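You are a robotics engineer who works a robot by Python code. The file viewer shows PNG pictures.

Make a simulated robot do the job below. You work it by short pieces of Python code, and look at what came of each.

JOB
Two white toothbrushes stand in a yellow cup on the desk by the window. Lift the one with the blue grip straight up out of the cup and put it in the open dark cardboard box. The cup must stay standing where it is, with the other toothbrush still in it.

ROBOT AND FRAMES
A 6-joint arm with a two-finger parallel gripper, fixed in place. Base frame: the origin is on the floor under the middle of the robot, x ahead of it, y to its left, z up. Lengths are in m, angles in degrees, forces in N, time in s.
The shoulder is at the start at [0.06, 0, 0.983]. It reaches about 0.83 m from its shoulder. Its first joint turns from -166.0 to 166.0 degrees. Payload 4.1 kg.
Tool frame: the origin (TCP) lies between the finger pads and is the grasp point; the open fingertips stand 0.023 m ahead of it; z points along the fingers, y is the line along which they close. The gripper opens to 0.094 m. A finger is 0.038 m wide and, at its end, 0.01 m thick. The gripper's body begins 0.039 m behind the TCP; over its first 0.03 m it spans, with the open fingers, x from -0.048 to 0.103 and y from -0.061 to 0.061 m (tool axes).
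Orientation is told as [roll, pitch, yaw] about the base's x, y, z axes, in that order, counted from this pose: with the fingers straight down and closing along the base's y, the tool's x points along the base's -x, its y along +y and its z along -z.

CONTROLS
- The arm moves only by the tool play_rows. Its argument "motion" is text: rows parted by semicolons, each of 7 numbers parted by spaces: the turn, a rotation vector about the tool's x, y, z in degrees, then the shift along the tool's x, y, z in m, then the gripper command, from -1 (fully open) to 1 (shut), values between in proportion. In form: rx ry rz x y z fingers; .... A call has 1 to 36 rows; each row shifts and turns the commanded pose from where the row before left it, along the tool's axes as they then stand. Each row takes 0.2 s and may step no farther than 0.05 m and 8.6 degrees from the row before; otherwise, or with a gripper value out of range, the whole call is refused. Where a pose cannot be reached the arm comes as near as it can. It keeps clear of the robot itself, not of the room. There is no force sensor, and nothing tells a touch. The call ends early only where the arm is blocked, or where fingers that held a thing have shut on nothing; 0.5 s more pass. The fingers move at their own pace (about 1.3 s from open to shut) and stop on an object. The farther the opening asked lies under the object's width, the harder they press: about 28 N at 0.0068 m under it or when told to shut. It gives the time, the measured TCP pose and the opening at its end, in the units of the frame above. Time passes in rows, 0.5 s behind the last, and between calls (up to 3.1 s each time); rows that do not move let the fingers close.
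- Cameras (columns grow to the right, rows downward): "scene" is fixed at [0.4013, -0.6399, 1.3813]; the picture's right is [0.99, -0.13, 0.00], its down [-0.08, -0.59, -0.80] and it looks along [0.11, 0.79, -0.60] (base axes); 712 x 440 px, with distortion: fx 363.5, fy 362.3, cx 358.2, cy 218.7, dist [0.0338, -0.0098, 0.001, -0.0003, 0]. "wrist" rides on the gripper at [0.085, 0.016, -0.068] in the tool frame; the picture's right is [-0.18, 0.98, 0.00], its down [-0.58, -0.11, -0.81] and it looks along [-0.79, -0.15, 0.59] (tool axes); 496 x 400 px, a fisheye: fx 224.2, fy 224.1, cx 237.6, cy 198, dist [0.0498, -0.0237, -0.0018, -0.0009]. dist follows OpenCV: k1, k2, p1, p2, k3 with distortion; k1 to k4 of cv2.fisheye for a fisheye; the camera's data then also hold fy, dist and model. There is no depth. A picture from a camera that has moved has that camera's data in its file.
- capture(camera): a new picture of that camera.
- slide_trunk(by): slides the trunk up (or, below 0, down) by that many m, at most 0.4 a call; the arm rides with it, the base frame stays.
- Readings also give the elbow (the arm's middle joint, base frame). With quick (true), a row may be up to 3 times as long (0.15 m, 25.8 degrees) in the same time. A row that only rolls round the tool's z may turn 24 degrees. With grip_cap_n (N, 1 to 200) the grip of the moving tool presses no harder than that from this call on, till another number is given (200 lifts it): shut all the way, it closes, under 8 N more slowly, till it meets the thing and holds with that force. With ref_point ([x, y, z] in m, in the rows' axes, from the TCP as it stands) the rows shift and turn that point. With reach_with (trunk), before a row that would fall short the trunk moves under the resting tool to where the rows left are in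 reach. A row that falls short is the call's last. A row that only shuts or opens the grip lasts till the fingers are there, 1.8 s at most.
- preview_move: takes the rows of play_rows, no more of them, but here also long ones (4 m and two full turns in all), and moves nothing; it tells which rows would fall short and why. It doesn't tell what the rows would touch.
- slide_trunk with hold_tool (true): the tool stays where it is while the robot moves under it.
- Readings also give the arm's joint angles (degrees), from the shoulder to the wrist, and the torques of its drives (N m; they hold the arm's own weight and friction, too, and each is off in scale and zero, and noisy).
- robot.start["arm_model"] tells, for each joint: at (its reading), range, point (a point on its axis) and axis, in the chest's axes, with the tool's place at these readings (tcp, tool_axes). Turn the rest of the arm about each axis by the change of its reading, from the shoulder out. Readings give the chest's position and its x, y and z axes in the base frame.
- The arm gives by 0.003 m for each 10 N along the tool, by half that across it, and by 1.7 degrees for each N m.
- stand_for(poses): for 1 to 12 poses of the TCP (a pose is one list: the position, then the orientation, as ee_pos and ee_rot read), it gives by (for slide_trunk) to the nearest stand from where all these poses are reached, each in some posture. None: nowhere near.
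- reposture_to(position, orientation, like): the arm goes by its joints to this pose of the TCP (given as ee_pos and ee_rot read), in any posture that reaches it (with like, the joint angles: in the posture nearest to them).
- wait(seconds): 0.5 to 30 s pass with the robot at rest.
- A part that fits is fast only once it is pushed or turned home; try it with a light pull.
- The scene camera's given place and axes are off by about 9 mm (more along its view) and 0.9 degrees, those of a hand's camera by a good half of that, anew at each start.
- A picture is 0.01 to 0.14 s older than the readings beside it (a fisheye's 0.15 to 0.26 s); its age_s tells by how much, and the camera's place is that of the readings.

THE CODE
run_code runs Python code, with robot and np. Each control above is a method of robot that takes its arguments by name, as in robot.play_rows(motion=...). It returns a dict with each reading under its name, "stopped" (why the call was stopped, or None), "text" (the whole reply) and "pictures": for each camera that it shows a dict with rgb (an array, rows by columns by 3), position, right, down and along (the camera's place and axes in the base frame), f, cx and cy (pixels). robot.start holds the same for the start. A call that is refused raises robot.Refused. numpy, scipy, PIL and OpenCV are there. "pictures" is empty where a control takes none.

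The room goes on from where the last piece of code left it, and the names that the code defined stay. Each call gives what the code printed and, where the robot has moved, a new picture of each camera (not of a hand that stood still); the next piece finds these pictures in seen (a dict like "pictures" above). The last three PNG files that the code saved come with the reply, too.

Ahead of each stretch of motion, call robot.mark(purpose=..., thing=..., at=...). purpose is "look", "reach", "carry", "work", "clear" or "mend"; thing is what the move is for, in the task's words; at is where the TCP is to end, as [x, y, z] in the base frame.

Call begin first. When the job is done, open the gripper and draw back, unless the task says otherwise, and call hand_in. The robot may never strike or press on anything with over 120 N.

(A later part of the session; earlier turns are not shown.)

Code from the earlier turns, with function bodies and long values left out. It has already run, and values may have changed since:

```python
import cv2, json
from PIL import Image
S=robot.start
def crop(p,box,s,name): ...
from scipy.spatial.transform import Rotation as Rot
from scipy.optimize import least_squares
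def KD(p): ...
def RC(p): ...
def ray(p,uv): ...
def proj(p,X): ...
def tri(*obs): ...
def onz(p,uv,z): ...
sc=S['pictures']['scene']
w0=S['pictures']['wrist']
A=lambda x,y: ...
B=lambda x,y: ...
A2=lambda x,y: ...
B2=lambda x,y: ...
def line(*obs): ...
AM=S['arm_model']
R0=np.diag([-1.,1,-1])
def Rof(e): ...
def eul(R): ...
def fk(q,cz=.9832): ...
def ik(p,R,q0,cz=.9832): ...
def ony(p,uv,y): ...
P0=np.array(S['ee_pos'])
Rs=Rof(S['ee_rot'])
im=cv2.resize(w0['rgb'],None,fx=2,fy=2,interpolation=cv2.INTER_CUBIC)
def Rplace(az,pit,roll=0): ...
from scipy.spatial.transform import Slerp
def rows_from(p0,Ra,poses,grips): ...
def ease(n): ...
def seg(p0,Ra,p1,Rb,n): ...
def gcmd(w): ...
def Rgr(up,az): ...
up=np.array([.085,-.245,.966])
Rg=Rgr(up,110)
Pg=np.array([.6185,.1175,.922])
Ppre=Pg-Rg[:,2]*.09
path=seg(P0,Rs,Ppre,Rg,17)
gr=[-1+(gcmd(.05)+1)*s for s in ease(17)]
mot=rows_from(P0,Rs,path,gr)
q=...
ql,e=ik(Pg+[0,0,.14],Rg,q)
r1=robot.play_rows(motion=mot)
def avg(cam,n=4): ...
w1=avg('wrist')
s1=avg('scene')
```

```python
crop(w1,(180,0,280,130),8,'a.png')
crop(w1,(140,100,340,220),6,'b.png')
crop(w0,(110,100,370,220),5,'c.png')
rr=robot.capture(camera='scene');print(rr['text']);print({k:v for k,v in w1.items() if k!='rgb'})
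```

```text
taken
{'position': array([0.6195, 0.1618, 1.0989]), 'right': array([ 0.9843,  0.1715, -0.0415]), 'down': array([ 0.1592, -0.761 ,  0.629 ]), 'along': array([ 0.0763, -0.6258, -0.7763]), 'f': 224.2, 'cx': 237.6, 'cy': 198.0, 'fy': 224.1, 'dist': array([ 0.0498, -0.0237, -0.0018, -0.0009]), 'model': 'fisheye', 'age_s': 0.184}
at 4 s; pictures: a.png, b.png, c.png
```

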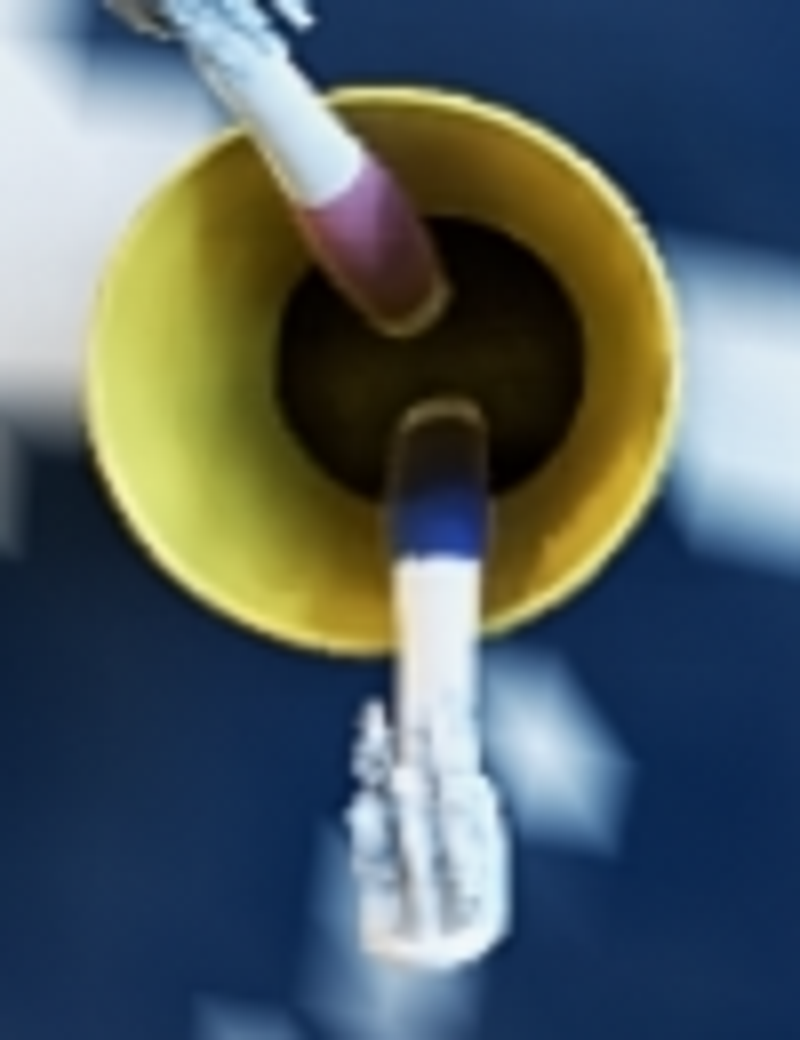

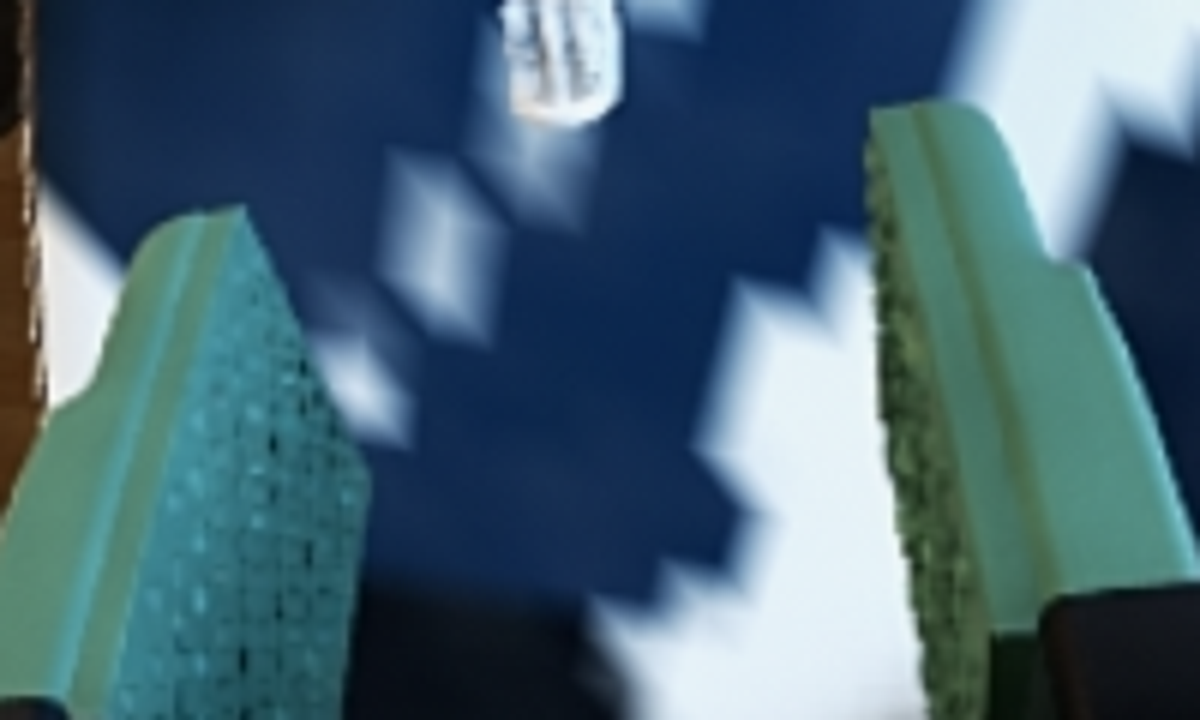

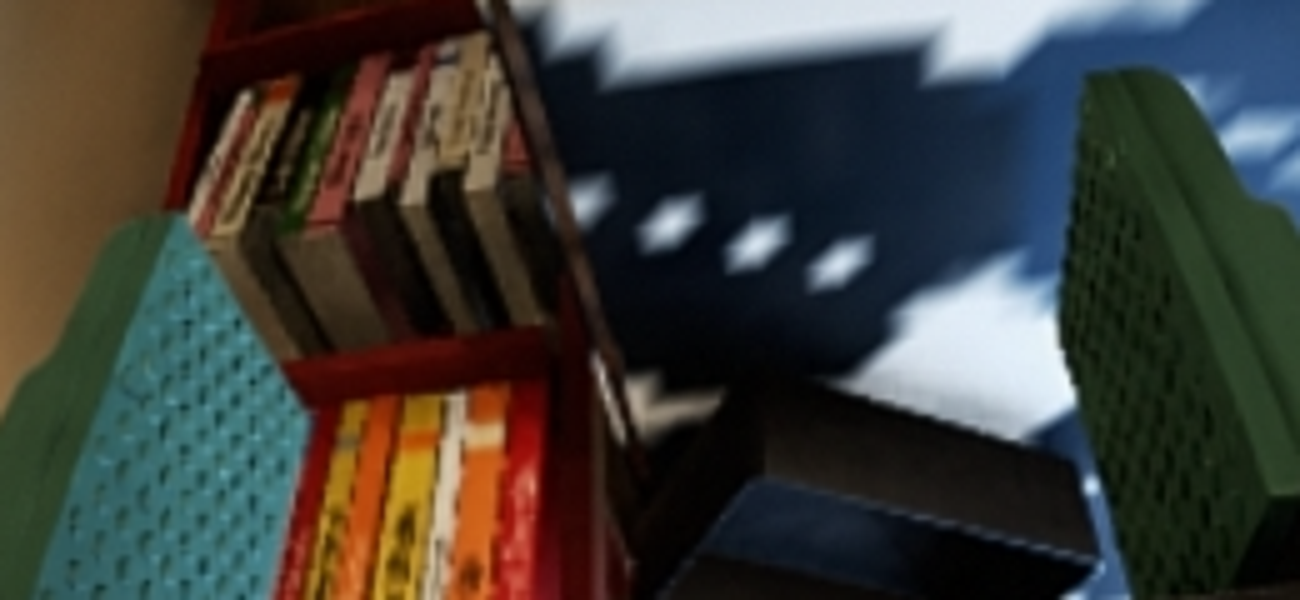

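```python
def px(o,s): return lambda x,y:(o[0]+x/s-.5,o[1]+y/s-.5)
P1=np.array(r1['ee_pos']);R1=Rof(r1['ee_rot'])
a1=px((180,0),8);b1=px((140,100),6);c0=px((110,100),5);sb=px((350,100),7);sa=px((130,20),4);f2=px((0,0),2)
known=[(w1,b1(243,205),P1+R1@[.019,-.026,.023],1),(w1,b1(371,472),P1+R1@[-.019,-.026,.023],1.5),(w1,b1(870,108),P1+R1@[.019,.026,.023],1),
(w0,c0(183,215),P0+Rs@[.019,-.047,.023],1),(w0,c0(313,412),P0+Rs@[-.019,-.047,.023],1.5),(w0,c0(1086,73),P0+Rs@[.019,.047,.023],1),(w0,c0(1060,335),P0+Rs@[-.019,.047,.023],2),
(s1,sb(312,385),P1+R1@[.019,-.035,.022],1),(s1,sb(372,450),P1+R1@[-.019,-.035,.022],1),(s1,sb(532,410),P1+R1@[-.019,.026,.023],1),
(sc,sa(490,960),P0+Rs@[.019,-.056,.022],1.2),(sc,sa(630,945),P0+Rs@[-.019,-.056,.022],1.2)]
free={'tip':[(sc,A(430,287),.7),(w0,B(365,778),.7),(w1,a1(440,958),1.5)],
'rim':[(sc,A(300,478),.7),(w0,B(370,440),.7),(w1,a1(384,373),1)],
'base':[(sc,A(283,750),1.5),(w0,B(195,195),1.5),(w1,a1(430,360),1)],
'pinkgrip':[(sc,A(247,450),.7),(w0,B(435,398),.7),(w1,a1(338,190),1.5)],
'bluegrip':[(w0,(410+178/16-.5,138+290/16-.5),.7),(w1,a1(437,558),1.5)],
'desk':[(sc,(377,414),1),(w0,(207,96),1)],
'b0':[(sc,A2(145,480),1),(w0,B2(402,810),1)],'b1':[(sc,A2(200,85),1),(w0,B2(808,915),1)],
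'book':[(sc,(447.5,196.5),1),(w0,B(212,655),1),(w1,f2(755,65),2)]}
def adj(p,x):
    x=x[6:12] if p['model']=='fisheye' else x[:6]
    R=RC(p);n=dict(p);n['position']=p['position']+R@x[:3];R=R@Rot.from_rotvec(x[3:6]).as_matrix()
    n['right'],n['down'],n['along']=R.T;return n
def BA():
    names=list(free);X0=np.concatenate([tri(*[(p,u) for p,u,s in free[n]])[0] for n in names])
    sig=np.array([.005,.005,.008,.009,.009,.009,.003,.003,.005,.005,.005,.005])
    def f(x):
        r=[x[:12]/sig]
        for p,u,X,s in known: r.append((proj(adj(p,x),X)[0]-u)/s)
        for i,n in enumerate(names):
            for p,u,s in free[n]: r.append((proj(adj(p,x),x[12+3*i:15+3*i])[0]-u)/s)
        return np.concatenate(r)
    r=least_squares(f,np.r_[np.zeros(12),X0],x_scale=.01,loss='soft_l1')
    print(r.x[:12].round(4));print(r.fun.round(1))
    return r.x[:12],{n:r.x[12+3*i:15+3*i] for i,n in enumerate(names)}
cal,PT=BA()
for n,v in PT.items(): print(n,v.round(4),((v-P1)@R1).round(4))
foot=onz(adj(w1,cal),a1(440,408),PT['base'][2]+.006);print('foot',foot,((foot-P1)@R1).round(4),np.linalg.norm(foot-PT['tip']))
```

```text
[ 0.0026  0.0012  0.0076 -0.001   0.0004  0.0037  0.001   0.0019  0.004
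 -0.0021 -0.005  -0.0026]
[ 0.5  0.2  0.9 -0.1  0.   0.4  0.3  0.6  0.8 -0.4 -1.  -0.5  3.1  0.1
  2.2  1.6  1.3  0.6 -2.1 -1.1 -0.5  2.  -1.8 -1.1 -1.   0.1  0.4 -0.6
  0.4  0.6 -0.4  0.5  0.8 -0.2 -0.4  0.3 -0.2 -0.5 -0.2 -0.4  0.2  0.1
 -0.2 -0.1 -0.4  0.2 -0.  -0.1 -0.4  0.1  0.1  0.1  0.1  0.1  0.1  0.1
 -0.3  0.2 -0.3 -0.3  0.1 -0.1  0.1  0.1  0.1 -0.  -0.1 -0.1 -0.   0.
  0.   0.1 -0.1  0.3  0.3  0.3  0.2 -0.1  0.3 -0.4  0.   0.3]
tip [0.6211 0.1047 0.9459] [-0.0052 -0.0044  0.0644]
rim [0.6008 0.1507 0.8572] [ 0.0203 -0.0082  0.163 ]
base [0.6    0.1509 0.756 ] [-0.0054 -0.0096  0.2609]
pinkgrip [0.5905 0.1737 0.853 ] [ 0.0435 -0.01    0.1736]
bluegrip [0.6112 0.1271 0.8522] [-0.0058 -0.0066  0.1613]
desk [ 0.4733 -0.3488  0.7484] [-0.4181 -0.3003  0.1562]
b0 [ 0.7216 -0.2685  0.8329] [-0.4063 -0.039   0.0737]
b1 [ 0.8404 -0.0757  0.8366] [-0.2702  0.1389  0.1076]
book [0.7881 0.2277 0.7779] [0.0071 0.1936 0.243 ]
foot [0.6033 0.1429 0.762 ] [-0.0122 -0.0092  0.2529] 0.18867850434170744
at 4 s; pictures: none, as the robot has not moved
```

```python
Pg=P1+R1@[-.001,-.004,.082]
path=seg(P1,R1,Pg,R1,7)
mot=rows_from(P1,R1,path,[gcmd(.05+(.036-.05)*s) for s in ease(7)])
robot.mark(purpose='reach',thing='toothbrush with the blue grip',at=Pg.round(4).tolist())
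r2=robot.play_rows(motion=mot);print(Pg,r2['text'])
w2=avg('wrist');s2=avg('scene')
crop(w2,(120,0,360,240),4,'a.png');crop(s2,(350,100,460,240),7,'b.png')
P2=np.array(r2['ee_pos']);R2=Rof(r2['ee_rot'])
print((proj(adj(w2,cal),[PT['tip'],PT['bluegrip'],P2])+.5-[120,0])*4)
```

```text
[0.61858627 0.11293408 0.93001022] t: 5.6
ee_pos: [0.6168, 0.1133, 0.93]
ee_rot: [0.4, 15.0, -70.2]
gripper_width: 0.0358
joint angles: [-7.0, 44.9, 0.0, 64.5, 15.3, 74.3, 72.5]
joint torques: [-0.28, -27.83, 0.61, -8.46, 0.37, 0.17, -0.02]
elbow: [0.3034, 0.0283, 1.1795]
joints allow a turn about the tool's z of: [100.0, -240.0]
trunk travel left (down, up): [-0.413, 0.177]
chest position: [0.0004, 0.0001, 0.9832]
chest axes: [[1.0, 0.0, 0.0], [0.0, 1.0, -0.0002], [0.0, 0.0002, 1.0]]
[[499.91679451 915.75424008]
 [480.9494329  447.93482341]
 [481.297555   764.50280942]]
at 6 s; pictures: scene, wrist, a.png, b.png
```

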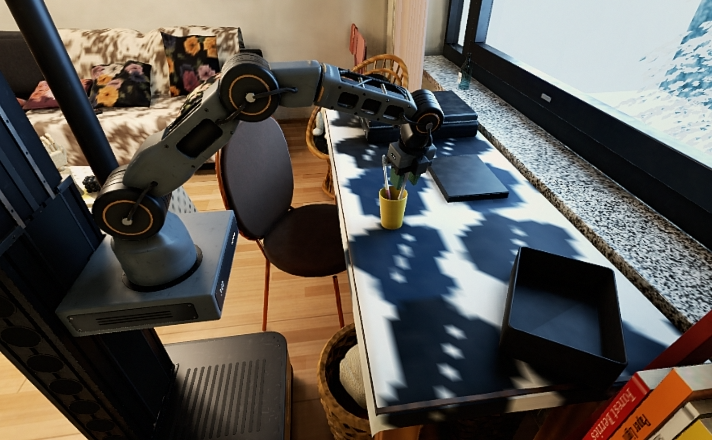

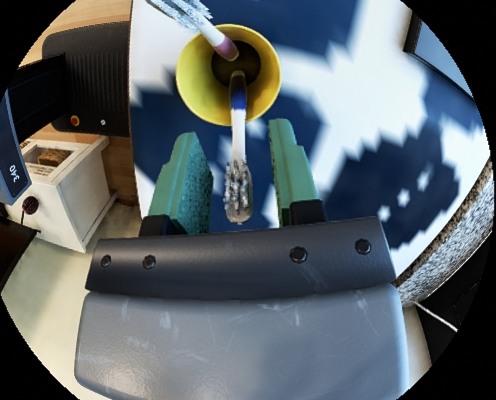

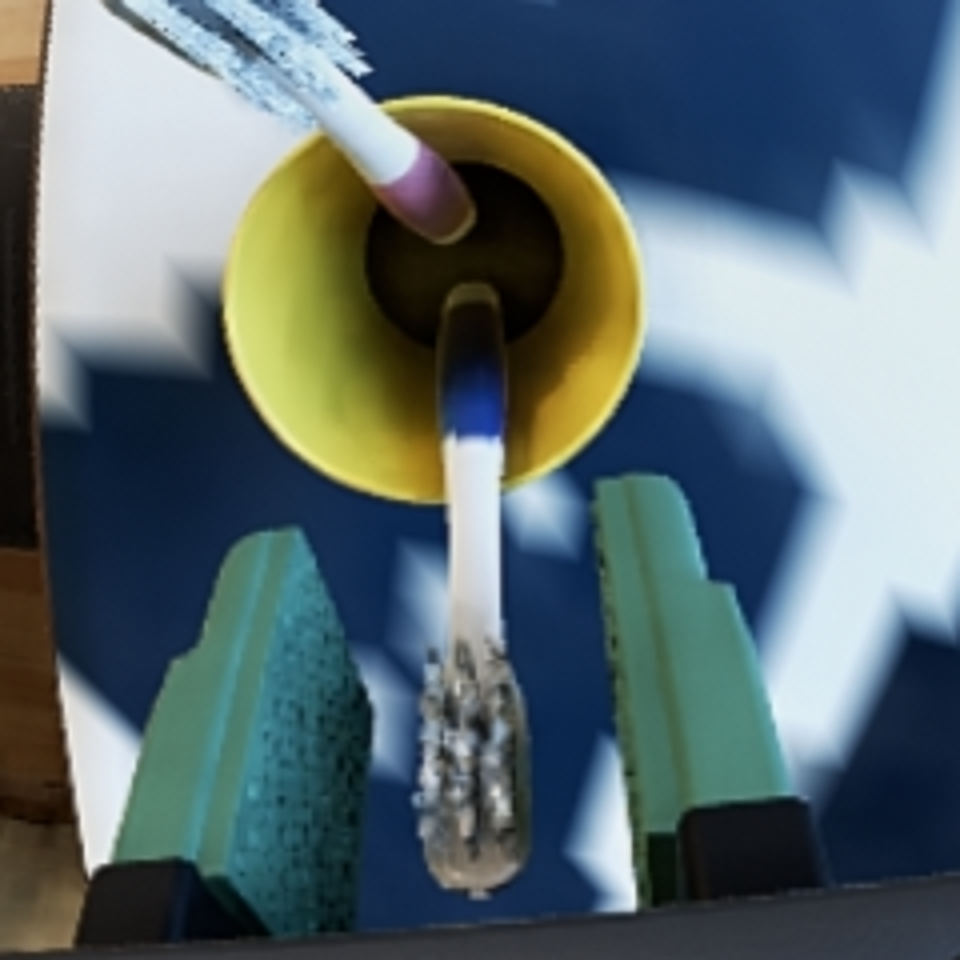

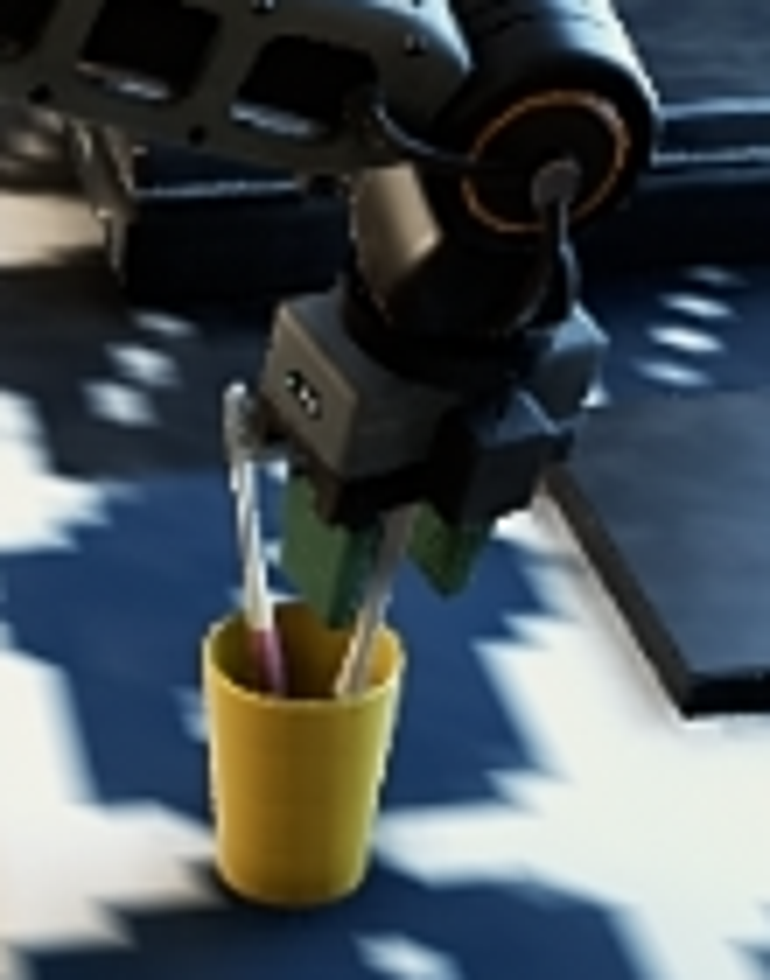

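```python
a2=px((120,0),4)
free['tip'].append((w2,a2(477,885),3));free['bluegrip'].append((w2,a2(472,437),1.5));free['rim'].append((w2,a2(434,298),1.5));free['base'].append((w2,a2(465,256),1.5));free['pinkgrip'].append((w2,a2(404,170),2))
free['foot']=[(w1,a1(440,402),1),(w2,a2(471,285),1)]
known+= [(w2,a2(298,528),P2+R2@[.019,-.018,.023],1),(w2,a2(596,482),P2+R2@[.019,.018,.023],1),(w2,a2(372,708),P2+R2@[-.019,-.018,.023],1.5)]
cal,PT=BA()
for n,v in PT.items(): print(n,v.round(4),((v-P2)@R2).round(4))
robot.mark(purpose='reach',thing='toothbrush with the blue grip',at=P2.round(4).tolist())
r3=robot.play_rows(motion='0 0 0 0 0 0 1',grip_cap_n=22);print(r3['text'])
w3=avg('wrist');s3=avg('scene')
crop(w3,(120,0,360,240),4,'a.png');crop(s3,(350,100,460,240),7,'b.png')
```

```text
[ 0.0035 -0.      0.0068 -0.0039 -0.0011  0.0043  0.002   0.0027  0.0043
  0.0007 -0.0066 -0.0075]
[ 0.7 -0.   0.8 -0.4 -0.1  0.5  0.7  0.9  0.9  0.1 -1.3 -1.5  1.7 -1.2
  1.3  1.  -0.1 -0.6 -3.4 -2.5 -1.4  1.3 -3.  -2.2 -1.5 -0.2  0.5 -1.1
  0.5  0.1 -0.2 -0.   0.8 -0.3 -0.4  0.2  2.1  2.5 -0.   3.4  1.9  3.8
 -0.3 -0.1 -0.6 -0.2 -0.5 -0.8  1.   1.2 -0.5  0.1 -0.1  0.  -0.4 -1.5
  0.7  1.6 -0.5  0.2  0.2  0.1 -0.1 -0.2  0.3  0.3  0.1  0.3 -0.2  0.3
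 -0.2 -0.7 -0.1  0.2  0.1 -0.2 -0.4 -0.5  0.4  0.4  0.1 -0.1 -0.1 -0.2
 -0.   0.   0.   0.  -0.1  0.4  0.3  0.4  0.2 -0.   0.3 -0.1 -0.1  0.1
 -0.3  0.   0.2 -0. ]
tip [0.6208 0.1044 0.9438] [-0.0059  0.0009 -0.0158]
rim [0.6001 0.1517 0.8544] [ 0.0208 -0.0033  0.0838]
base [0.5991 0.1512 0.7532] [-0.0055 -0.0051  0.1816]
pinkgrip [0.5902 0.1743 0.8504] [ 0.0435 -0.005   0.0941]
bluegrip [0.6103 0.1274 0.8495] [-0.0059 -0.0019  0.0817]
desk [ 0.4731 -0.3497  0.7475] [-0.421  -0.2926  0.0741]
b0 [ 0.7223 -0.2684  0.831 ] [-0.4071 -0.03   -0.0068]
b1 [ 0.8415 -0.0748  0.8336] [-0.2694  0.1475  0.0286]
book [0.7888 0.2291 0.774 ] [0.0086 0.1999 0.1652]
foot [0.6016 0.1432 0.7478] [-0.015  -0.0054  0.1845]
t: 7.0
ee_pos: [0.6173, 0.1128, 0.9301]
ee_rot: [0.3, 15.0, -70.2]
gripper_width: 0.0124
joint angles: [-7.0, 44.9, 0.0, 64.4, 15.2, 74.5, 72.6]
joint torques: [-0.16, -26.76, 0.81, -8.88, 0.36, 0.29, -0.02]
elbow: [0.3034, 0.0283, 1.1795]
joints allow a turn about the tool's z of: [100.0, -240.0]
trunk travel left (down, up): [-0.413, 0.177]
chest position: [0.0004, -0.0, 0.9832]
chest axes: [[1.0, 0.0, 0.0], [0.0, 1.0, -0.0001], [0.0, 0.0001, 1.0]]
at 7 s; pictures: scene, wrist, a.png, b.png
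```

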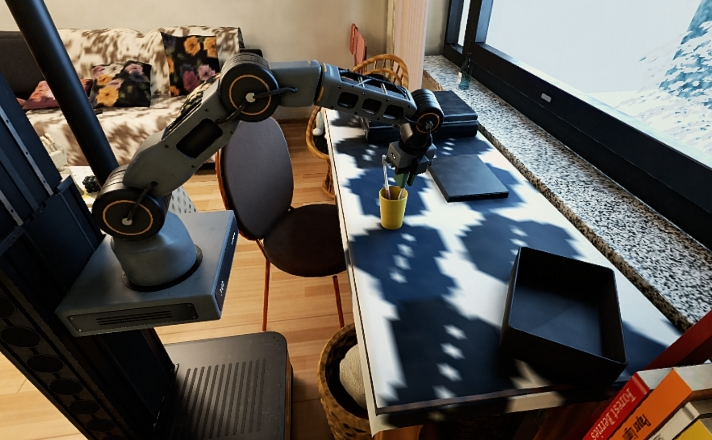

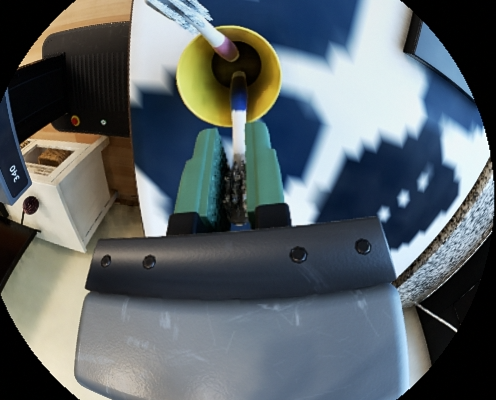

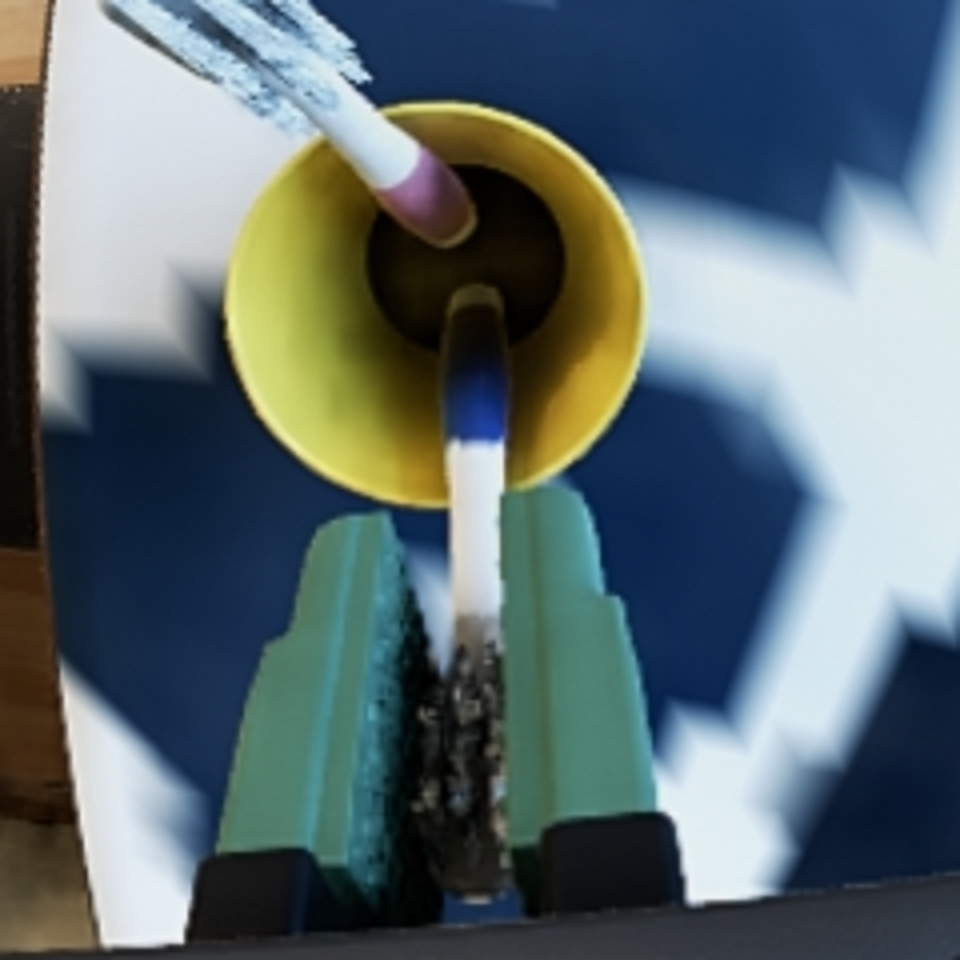

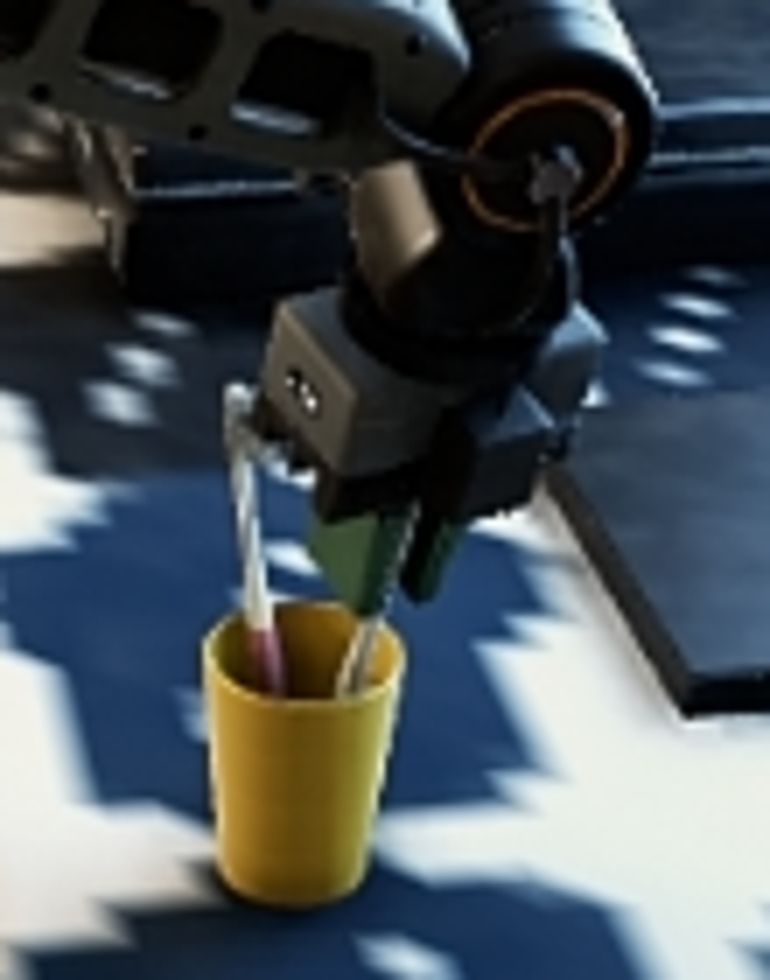

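```python
P3=np.array(r3['ee_pos']);R3=Rof(r3['ee_rot'])
Pl=P3+[0,0,.14]
mot=rows_from(P3,R3,seg(P3,R3,Pl,R3,10),[1]*10)
pv=robot.preview_move(motion=mot)['text'];print(pv);assert 'every row' in pv
robot.mark(purpose='carry',thing='toothbrush with the blue grip',at=Pl.round(4).tolist())
r4=robot.play_rows(motion=mot);print(r4['text'])
w4=avg('wrist');s4=avg('scene')
crop(w4,(120,0,360,240),4,'a.png');crop(s4,(360,120,440,240),8,'b.png')
P4=np.array(r4['ee_pos']);R4=Rof(r4['ee_rot'])
```

```text
every row is in reach
t: 9.4
ee_pos: [0.6179, 0.113, 1.0704]
ee_rot: [0.4, 15.0, -70.2]
gripper_width: 0.0123
joint angles: [-7.0, 44.0, 0.0, 42.0, 14.8, 96.9, 78.6]
joint torques: [0.02, -27.02, 0.63, -8.71, 0.44, 0.25, -0.03]
elbow: [0.3004, 0.0282, 1.1833]
joints allow a turn about the tool's z of: [90.0, -250.0]
trunk travel left (down, up): [-0.413, 0.177]
chest position: [0.0004, -0.0, 0.9832]
chest axes: [[1.0, 0.0, 0.0], [0.0, 1.0, 0.0], [0.0, 0.0, 1.0]]
at 9 s; pictures: scene, wrist, a.png, b.png
```

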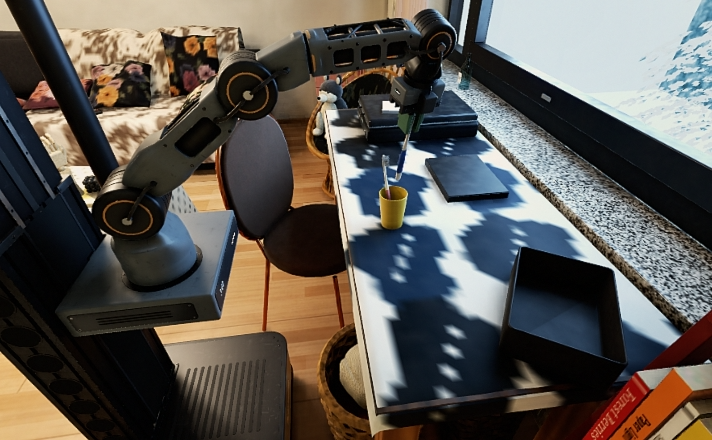

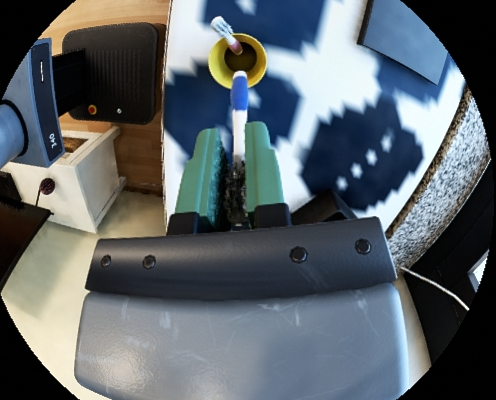

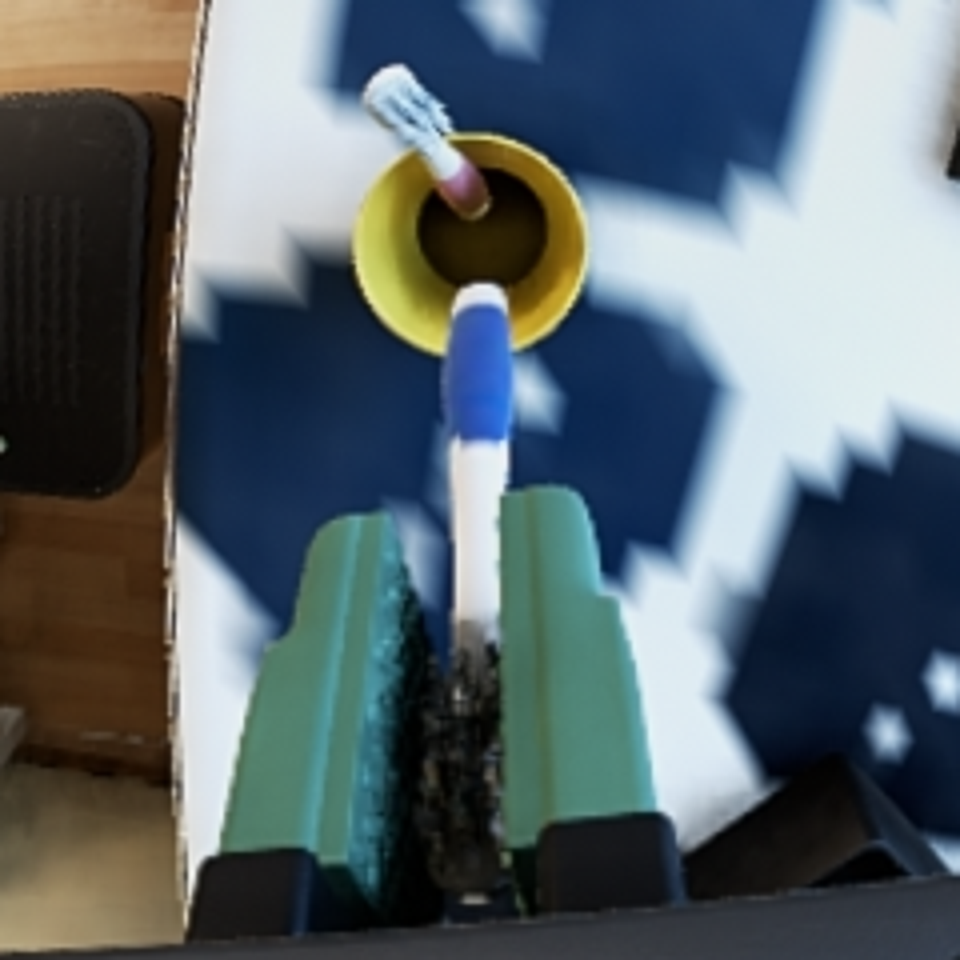

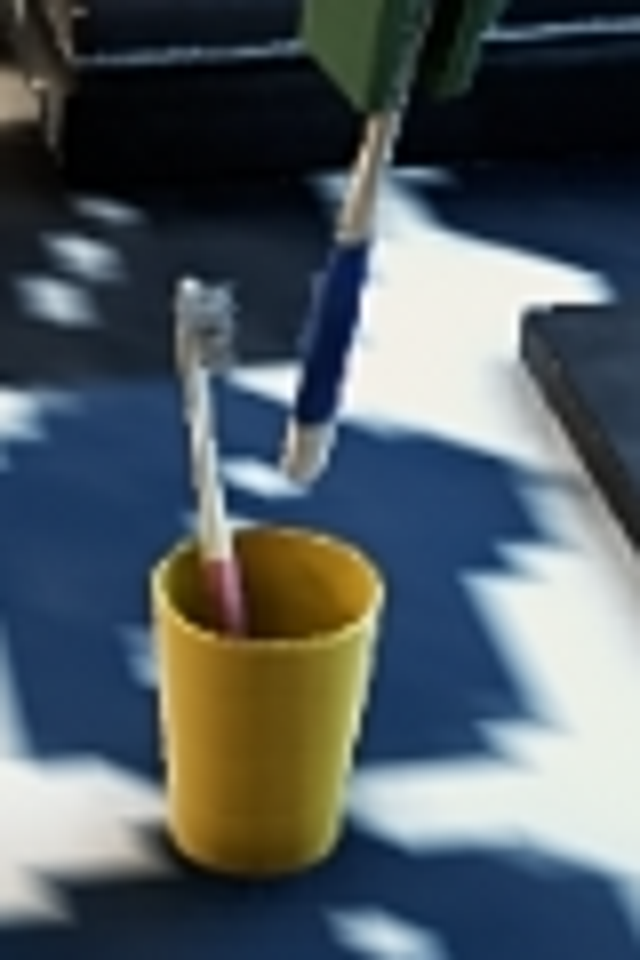

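```python
b4=px((360,120),8)
ft,e=tri((adj(s4,cal),b4(301,480)),(adj(w4,cal),a2(480,290)));ftT=(ft-P4)@R4;print(ft,e,ftT.round(4))
print('far-left',tri((adj(sc,cal),A2(200,85)),(adj(w0,cal),B2(808,915)),(adj(w4,cal),a2(880,843))), 'bottom',onz(adj(w4,cal),a2(835,755),.748))
scc=adj(sc,cal)
C=np.array([onz(scc,A2(*q),.833) for q in [(143,482),(200,82),(668,195),(738,675)]]);print(C)
Bc=C.mean(0);u=(C[1]+C[2]-C[0]-C[3]);hu=np.linalg.norm(u)/4;u/=np.linalg.norm(u);v=np.array([u[1],-u[0],0]);hv=(C[2]+C[3]-C[0]-C[1])@v/4
print(Bc,u,hu,hv)
def buv(X): X=np.atleast_2d(X)-Bc;return np.c_[X@u,X@v,X[:,2]]
print('floor corner',buv(onz(scc,A2(585,385),.751)))
def grid(xr,yr,zr,st=.006):
    return np.array(np.meshgrid(*[np.linspace(a,b,max(2,int((b-a)/st)+1)) for a,b in (xr,yr,zr)])).reshape(3,-1).T
H=np.r_[grid((-.021,.021),(-.036,.036),(-.039,.023)),grid((-.028,.028),(-.061,.061),(-.11,-.036)),grid((-.05,-.028),(-.028,.028),(-.1,-.05)),grid((-.045,.045),(-.045,.045),(-.22,-.1),.012)]
def clear(P,R,pts=H):
    b=buv(P+pts@R.T);dx=np.abs(b[:,0])-hu;dy=np.abs(b[:,1])-hv
    d=np.abs(np.hypot(np.maximum(dx,0),np.maximum(dy,0))+np.minimum(np.maximum(dx,dy),0))
    return np.hypot(d,np.maximum(b[:,2],0)).min()
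def inside(X): b=buv(X)[0];return np.array([hu-b[0],hu+b[0],hv-b[1],hv+b[1]])
tipT=np.array([-.005,0,-.016])
from scipy.optimize import minimize
def info(x):
    R=Rplace(*(x[2:]*100));F=np.array([x[0],x[1],.759]);P=F-R@ftT
    d=(P+R@tipT-F);Ln=np.linalg.norm(d);d[2]=0;Hd=F+d/np.linalg.norm(d)*Ln
    W=P-R[:,2]*.177
    return P,R,F,Hd,np.linalg.norm(W-[.06,0,.9832])
for mr in (0,.2):
  for rch in (.64,.646):
    def cons(x):
        P,R,F,Hd,w=info(x);return np.r_[clear(P,R)-.014,rch-w,inside(F)-.02,inside(Hd)-.018]*10
    r=minimize(lambda x:info(x)[0][2]*10,[.94,-.21,.08,.3,0],constraints=dict(type='ineq',fun=cons),bounds=[(.8,1),(-.35,-.05),(-.3,.6),(0,.7),(-mr-1e-4,mr+1e-4)],method='SLSQP')
    P,R,F,Hd,w=info(r.x);print(r.success,r.x.round(3),P.round(3),Hd.round(3),(cons(r.x)/10).round(3),ik(P,R,[20,65,0,50,60,30,100])[0].round(0))
```

```text
[0.6067 0.1404 0.901 ] [0.0005, 0.0005] [-0.0153 -0.0025  0.1713]
far-left (array([ 0.8433, -0.0746,  0.8335]), [0.0014, 0.0022, 0.0027]) bottom [ 0.8485 -0.0844  0.748 ]
[[ 0.7201 -0.2704  0.833 ]
 [ 0.8438 -0.0711  0.833 ]
 [ 0.999  -0.1632  0.833 ]
 [ 0.873  -0.3636  0.833 ]]
[ 0.858975 -0.217075  0.833   ] [0.52982727 0.84810557 0.        ] 0.11782141677131538 0.08986958008281115
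floor corner [[ 0.08304668  0.08598529 -0.082     ]]
False [ 0.929 -0.238  0.066  0.31  -0.   ] [ 0.791 -0.256  0.86 ] [ 0.743 -0.262  0.759] [-0.004 -0.002  0.078  0.117 -0.     0.14   0.2   -0.     0.147 -0.003] [ 25.  75.   0.  34.  61.  31. 105.]
False [ 0.929 -0.237  0.073  0.319  0.   ] [ 0.793 -0.257  0.862] [ 0.744 -0.264  0.759] [-0.001 -0.001  0.077  0.119 -0.     0.14   0.2   -0.001  0.145 -0.001] [ 25.  78.   0.  29.  56.  33. 110.]
False [ 0.929 -0.237  0.056  0.309  0.2  ] [ 0.79  -0.258  0.859] [ 0.743 -0.262  0.759] [-0.009 -0.001  0.078  0.118 -0.     0.14   0.2   -0.     0.146 -0.003] [ 25.  75.   0.  35.  62.  30. 125.]
False [ 0.93  -0.235  0.079  0.31   0.01 ] [ 0.793 -0.257  0.86 ] [ 0.745 -0.264  0.759] [-0.004 -0.     0.076  0.12  -0.     0.14   0.2   -0.001  0.144 -0.   ] [ 26.  78.   0.  30.  59.  33. 108.]
at 9 s; pictures: none, as the robot has not moved
```

```python
from scipy.optimize import differential_evolution
Hc=np.r_[grid((-.021,.021),(-.034,.034),(-.039,.023),.01),grid((-.028,.028),(-.061,.061),(-.11,-.036),.01),grid((-.05,-.028),(-.028,.028),(-.1,-.05),.008)]
for mr,rch,cl,mf,mh in [(0,.642,.012,.016,.012),(.9,.642,.012,.016,.012),(0,.642,.012,.02,.008),(0,.646,.012,.02,.014),(0,.636,.012,.016,.008)]:
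    def cons(x):
        P,R,F,Hd,w=info(x);return np.r_[clear(P,R,Hc)-cl,rch-w,inside(F)-mf,inside(Hd)-mh]
    r=differential_evolution(lambda x:info(x)[0][2]-10*np.minimum(cons(x),0).sum(),[(.85,1),(-.33,-.1),(-.3,.6),(0.1,.6),(-mr-1e-4,mr+1e-4)],seed=0,maxiter=120,tol=1e-5,polish=False)
    P,R,F,Hd,w=info(r.x);print(r.x.round(3),P.round(3),Hd.round(3),(cons(r.x)).round(3),ik(P,R,[20,65,0,50,60,30,100])[0].round(0))
```

```text
[ 0.922 -0.233  0.091  0.314  0.   ] [ 0.785 -0.257  0.861] [ 0.737 -0.266  0.759] [0.    0.    0.082 0.121 0.012 0.136 0.212 0.    0.156 0.   ] [ 26.  75.   0.  34.  62.  34. 103.]
[ 0.94  -0.199  0.11   0.1    0.884] [ 0.777 -0.246  0.787] [ 0.758 -0.245  0.759] [-0.012  0.007  0.044  0.16   0.015  0.133  0.183  0.029  0.149  0.007] [ 27.  85.   0.  40. 116.  42. 138.]
[ 0.914 -0.222  0.13   0.3    0.   ] [ 0.778 -0.256  0.858] [ 0.732 -0.267  0.759] [0.    0.002 0.073 0.123 0.02  0.12  0.219 0.    0.163 0.001] [27. 75.  0. 36. 67. 37. 95.]
[ 0.927 -0.228  0.094  0.314 -0.   ] [ 0.791 -0.253  0.861] [ 0.743 -0.261  0.759] [0.    0.    0.071 0.125 0.006 0.134 0.203 0.005 0.151 0.001] [ 25.  77.   0.  30.  59.  35. 106.]
[ 0.916 -0.23   0.1    0.303 -0.   ] [ 0.779 -0.257  0.859] [ 0.732 -0.266  0.759] [0.    0.    0.083 0.121 0.018 0.129 0.219 0.001 0.164 0.   ] [27. 73.  0. 39. 68. 34. 96.]
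at 9 s; pictures: none, as the robot has not moved
```

```python
Ls=line((scc,(640,368),(711,312)),(adj(w0,cal),(222,168),(224,228)));print('shelf front edge',Ls(.8),Ls(1.0))
xs=np.array([.921,-.229,.10,.312,0]);Pp,Rp,Fp,Hd,w=info(xs);print(Pp,eul(Rp),w,clear(Pp,Rp),inside(Fp),inside(Hd))
Pq=Pp+[-.012,0,.05]
def bez(cp,s):
    cp=[np.array(c,float) for c in cp]
    while len(cp)>1: cp=[a+(b-a)*s for a,b in zip(cp,cp[1:])]
    return cp[0]
n=22;sl=Slerp([0,1],Rot.from_matrix([R4,Rp]))
cp=[P4,P4+[.05,-.12,.0],Pq+[-.015,.0,.15],Pq]
path=[(bez(cp,s),sl(1-(1-s)**1.5).as_matrix()) for s in ease(n)]
br=np.linspace(tipT,ftT,20);q=r4['joint angles']
for p,R in path:
    q,e=ik(p,R,q);print(p.round(3),(p+R@ftT).round(3),round(clear(p,R,br),3),round(clear(p,R),3),q.round(0),round(e,4))
mot=rows_from(P4,R4,path,[1]*n);print(robot.preview_move(motion=mot)['text'])
print(robot.preview_move(motion=rows_from(P4,R4,path+seg(Pq,Rp,Pp,Rp,5),[1]*(n+5)))['text'])
```

```text
shelf front edge [ 0.8218 -0.3945  0.8   ] [ 0.8858 -0.3933  1.    ]
[ 0.78494789 -0.25547967  0.86079004] [   0.    58.8 -170. ] 0.6418251041886789 0.011251065790927819 [0.09507254 0.14057029 0.03094764 0.14879152] [0.2227557  0.01288714 0.16834636 0.0113928 ]
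[0.619 0.111 1.07 ] [0.609 0.14  0.901] 0.323 0.333 [-7. 44.  0. 43. 15. 96. 79.] 0.0
[0.621 0.104 1.07 ] [0.614 0.137 0.902] 0.317 0.328 [-6. 43.  0. 44. 16. 94. 80.] 0.0
[0.626 0.094 1.07 ] [0.624 0.132 0.903] 0.307 0.32 [-4. 42.  0. 47. 18. 91. 81.] 0.0
[0.632 0.079 1.07 ] [0.637 0.123 0.904] 0.292 0.308 [-2. 40.  0. 49. 20. 88. 83.] 0.0
[0.639 0.06  1.07 ] [0.654 0.111 0.906] 0.273 0.295 [ 1. 39.  0. 52. 23. 84. 85.] 0.0
[0.649 0.037 1.069] [0.675 0.094 0.909] 0.248 0.28 [ 4. 38.  0. 54. 25. 80. 87.] 0.0
[0.659 0.01  1.067] [0.698 0.072 0.911] 0.219 0.264 [ 7. 38.  0. 56. 29. 75. 89.] 0.0
[ 0.671 -0.02   1.064] [0.723 0.046 0.914] 0.187 0.246 [10. 38.  0. 57. 32. 71. 91.] 0.0
[ 0.683 -0.051  1.06 ] [0.749 0.015 0.916] 0.153 0.229 [13. 39.  0. 58. 36. 67. 93.] 0.0
[ 0.696 -0.084  1.054] [ 0.775 -0.019  0.916] 0.121 0.212 [16. 41.  0. 57. 39. 63. 95.] 0.0
[ 0.709 -0.116  1.047] [ 0.799 -0.054  0.915] 0.095 0.196 [19. 43.  0. 56. 42. 59. 97.] 0.0
[ 0.721 -0.147  1.037] [ 0.822 -0.088  0.911] 0.079 0.181 [21. 46.  0. 54. 45. 55. 99.] 0.0
[ 0.732 -0.174  1.025] [ 0.843 -0.121  0.905] 0.076 0.165 [ 23.  49.   0.  52.  48.  52. 101.] 0.0
[ 0.742 -0.198  1.012] [ 0.86  -0.151  0.896] 0.084 0.149 [ 24.  52.   0.  49.  50.  49. 103.] 0.0
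[ 0.751 -0.218  0.996] [ 0.875 -0.176  0.885] 0.091 0.132 [ 25.  55.   0.  47.  52.  46. 104.] 0.0
[ 0.758 -0.233  0.98 ] [ 0.886 -0.196  0.872] 0.087 0.115 [ 26.  58.   0.  46.  54.  43. 105.] 0.0
[ 0.763 -0.243  0.963] [ 0.895 -0.21   0.857] 0.068 0.099 [ 26.  60.   0.  44.  56.  41. 105.] 0.0
[ 0.767 -0.25   0.947] [ 0.901 -0.22   0.843] 0.054 0.084 [ 27.  62.   0.  44.  58.  38. 105.] 0.0
[ 0.77  -0.254  0.933] [ 0.905 -0.225  0.83 ] 0.046 0.071 [ 27.  64.   0.  43.  60.  37. 104.] 0.0
[ 0.772 -0.255  0.921] [ 0.908 -0.228  0.819] 0.043 0.061 [ 27.  65.   0.  43.  61.  36. 103.] 0.0
[ 0.773 -0.255  0.913] [ 0.909 -0.229  0.812] 0.041 0.054 [ 27.  66.   0.  43.  62.  35. 102.] 0.0
[ 0.773 -0.255  0.911] [ 0.909 -0.229  0.809] 0.041 0.051 [ 27.  66.   0.  43.  62.  35. 102.] 0.0
every row is in reach
every row is in reach
at 9 s; pictures: scene, wrist
```

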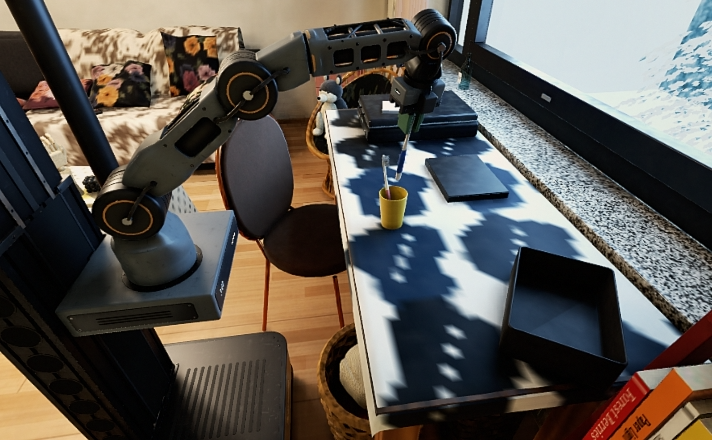

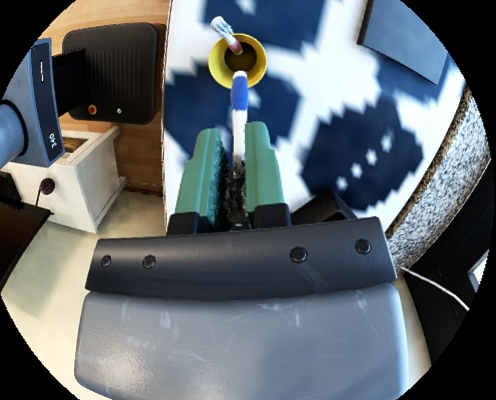

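```python
robot.mark(purpose='carry',thing='toothbrush with the blue grip, to the open dark cardboard box',at=Pq.round(4).tolist())
r5=robot.play_rows(motion=mot);print(Pq,r5['text'])
w5=avg('wrist',6);s5=avg('scene',6)
P5=np.array(r5['ee_pos']);R5=Rof(r5['ee_rot'])
def gam(p,g=.55): n=dict(p);n['rgb']=(255*(p['rgb']/255.)**g).astype(np.uint8);return n
def over(p,box,s,name,pts):
    im=cv2.resize(gam(p)['rgb'][box[1]:box[3],box[0]:box[2]],None,fx=s,fy=s,interpolation=cv2.INTER_CUBIC)
    for uv in proj(adj(p,cal),pts): cv2.circle(im,(int((uv[0]+.5-box[0])*s),int((uv[1]+.5-box[1])*s)),3,(255,0,0),-1)
    Image.fromarray(im).save(name)
pts=np.r_[C,[P5+R5@ftT]]
over(w5,(80,0,420,260),4,'a.png',pts);over(s5,(460,220,660,400),6,'b.png',pts)
```

```text
[ 0.77294789 -0.25547967  0.91079004] t: 14.2
ee_pos: [0.7704, -0.2538, 0.9247]
ee_rot: [0.6, 59.6, -169.6]
gripper_width: 0.0125
joint angles: [26.5, 64.5, 0.0, 43.8, 62.6, 35.0, 101.6]
joint torques: [-0.73, -9.05, 0.9, 0.93, -1.65, 0.57, -0.18]
elbow: [0.3259, -0.1327, 1.0839]
joints allow a turn about the tool's z of: [70.0, -270.0]
trunk travel left (down, up): [-0.413, 0.177]
chest position: [-0.0015, 0.0007, 0.9832]
chest axes: [[1.0, -0.0001, 0.0019], [0.0001, 1.0, -0.0006], [-0.0019, 0.0006, 1.0]]
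at 14 s; pictures: scene, wrist, a.png, b.png
```

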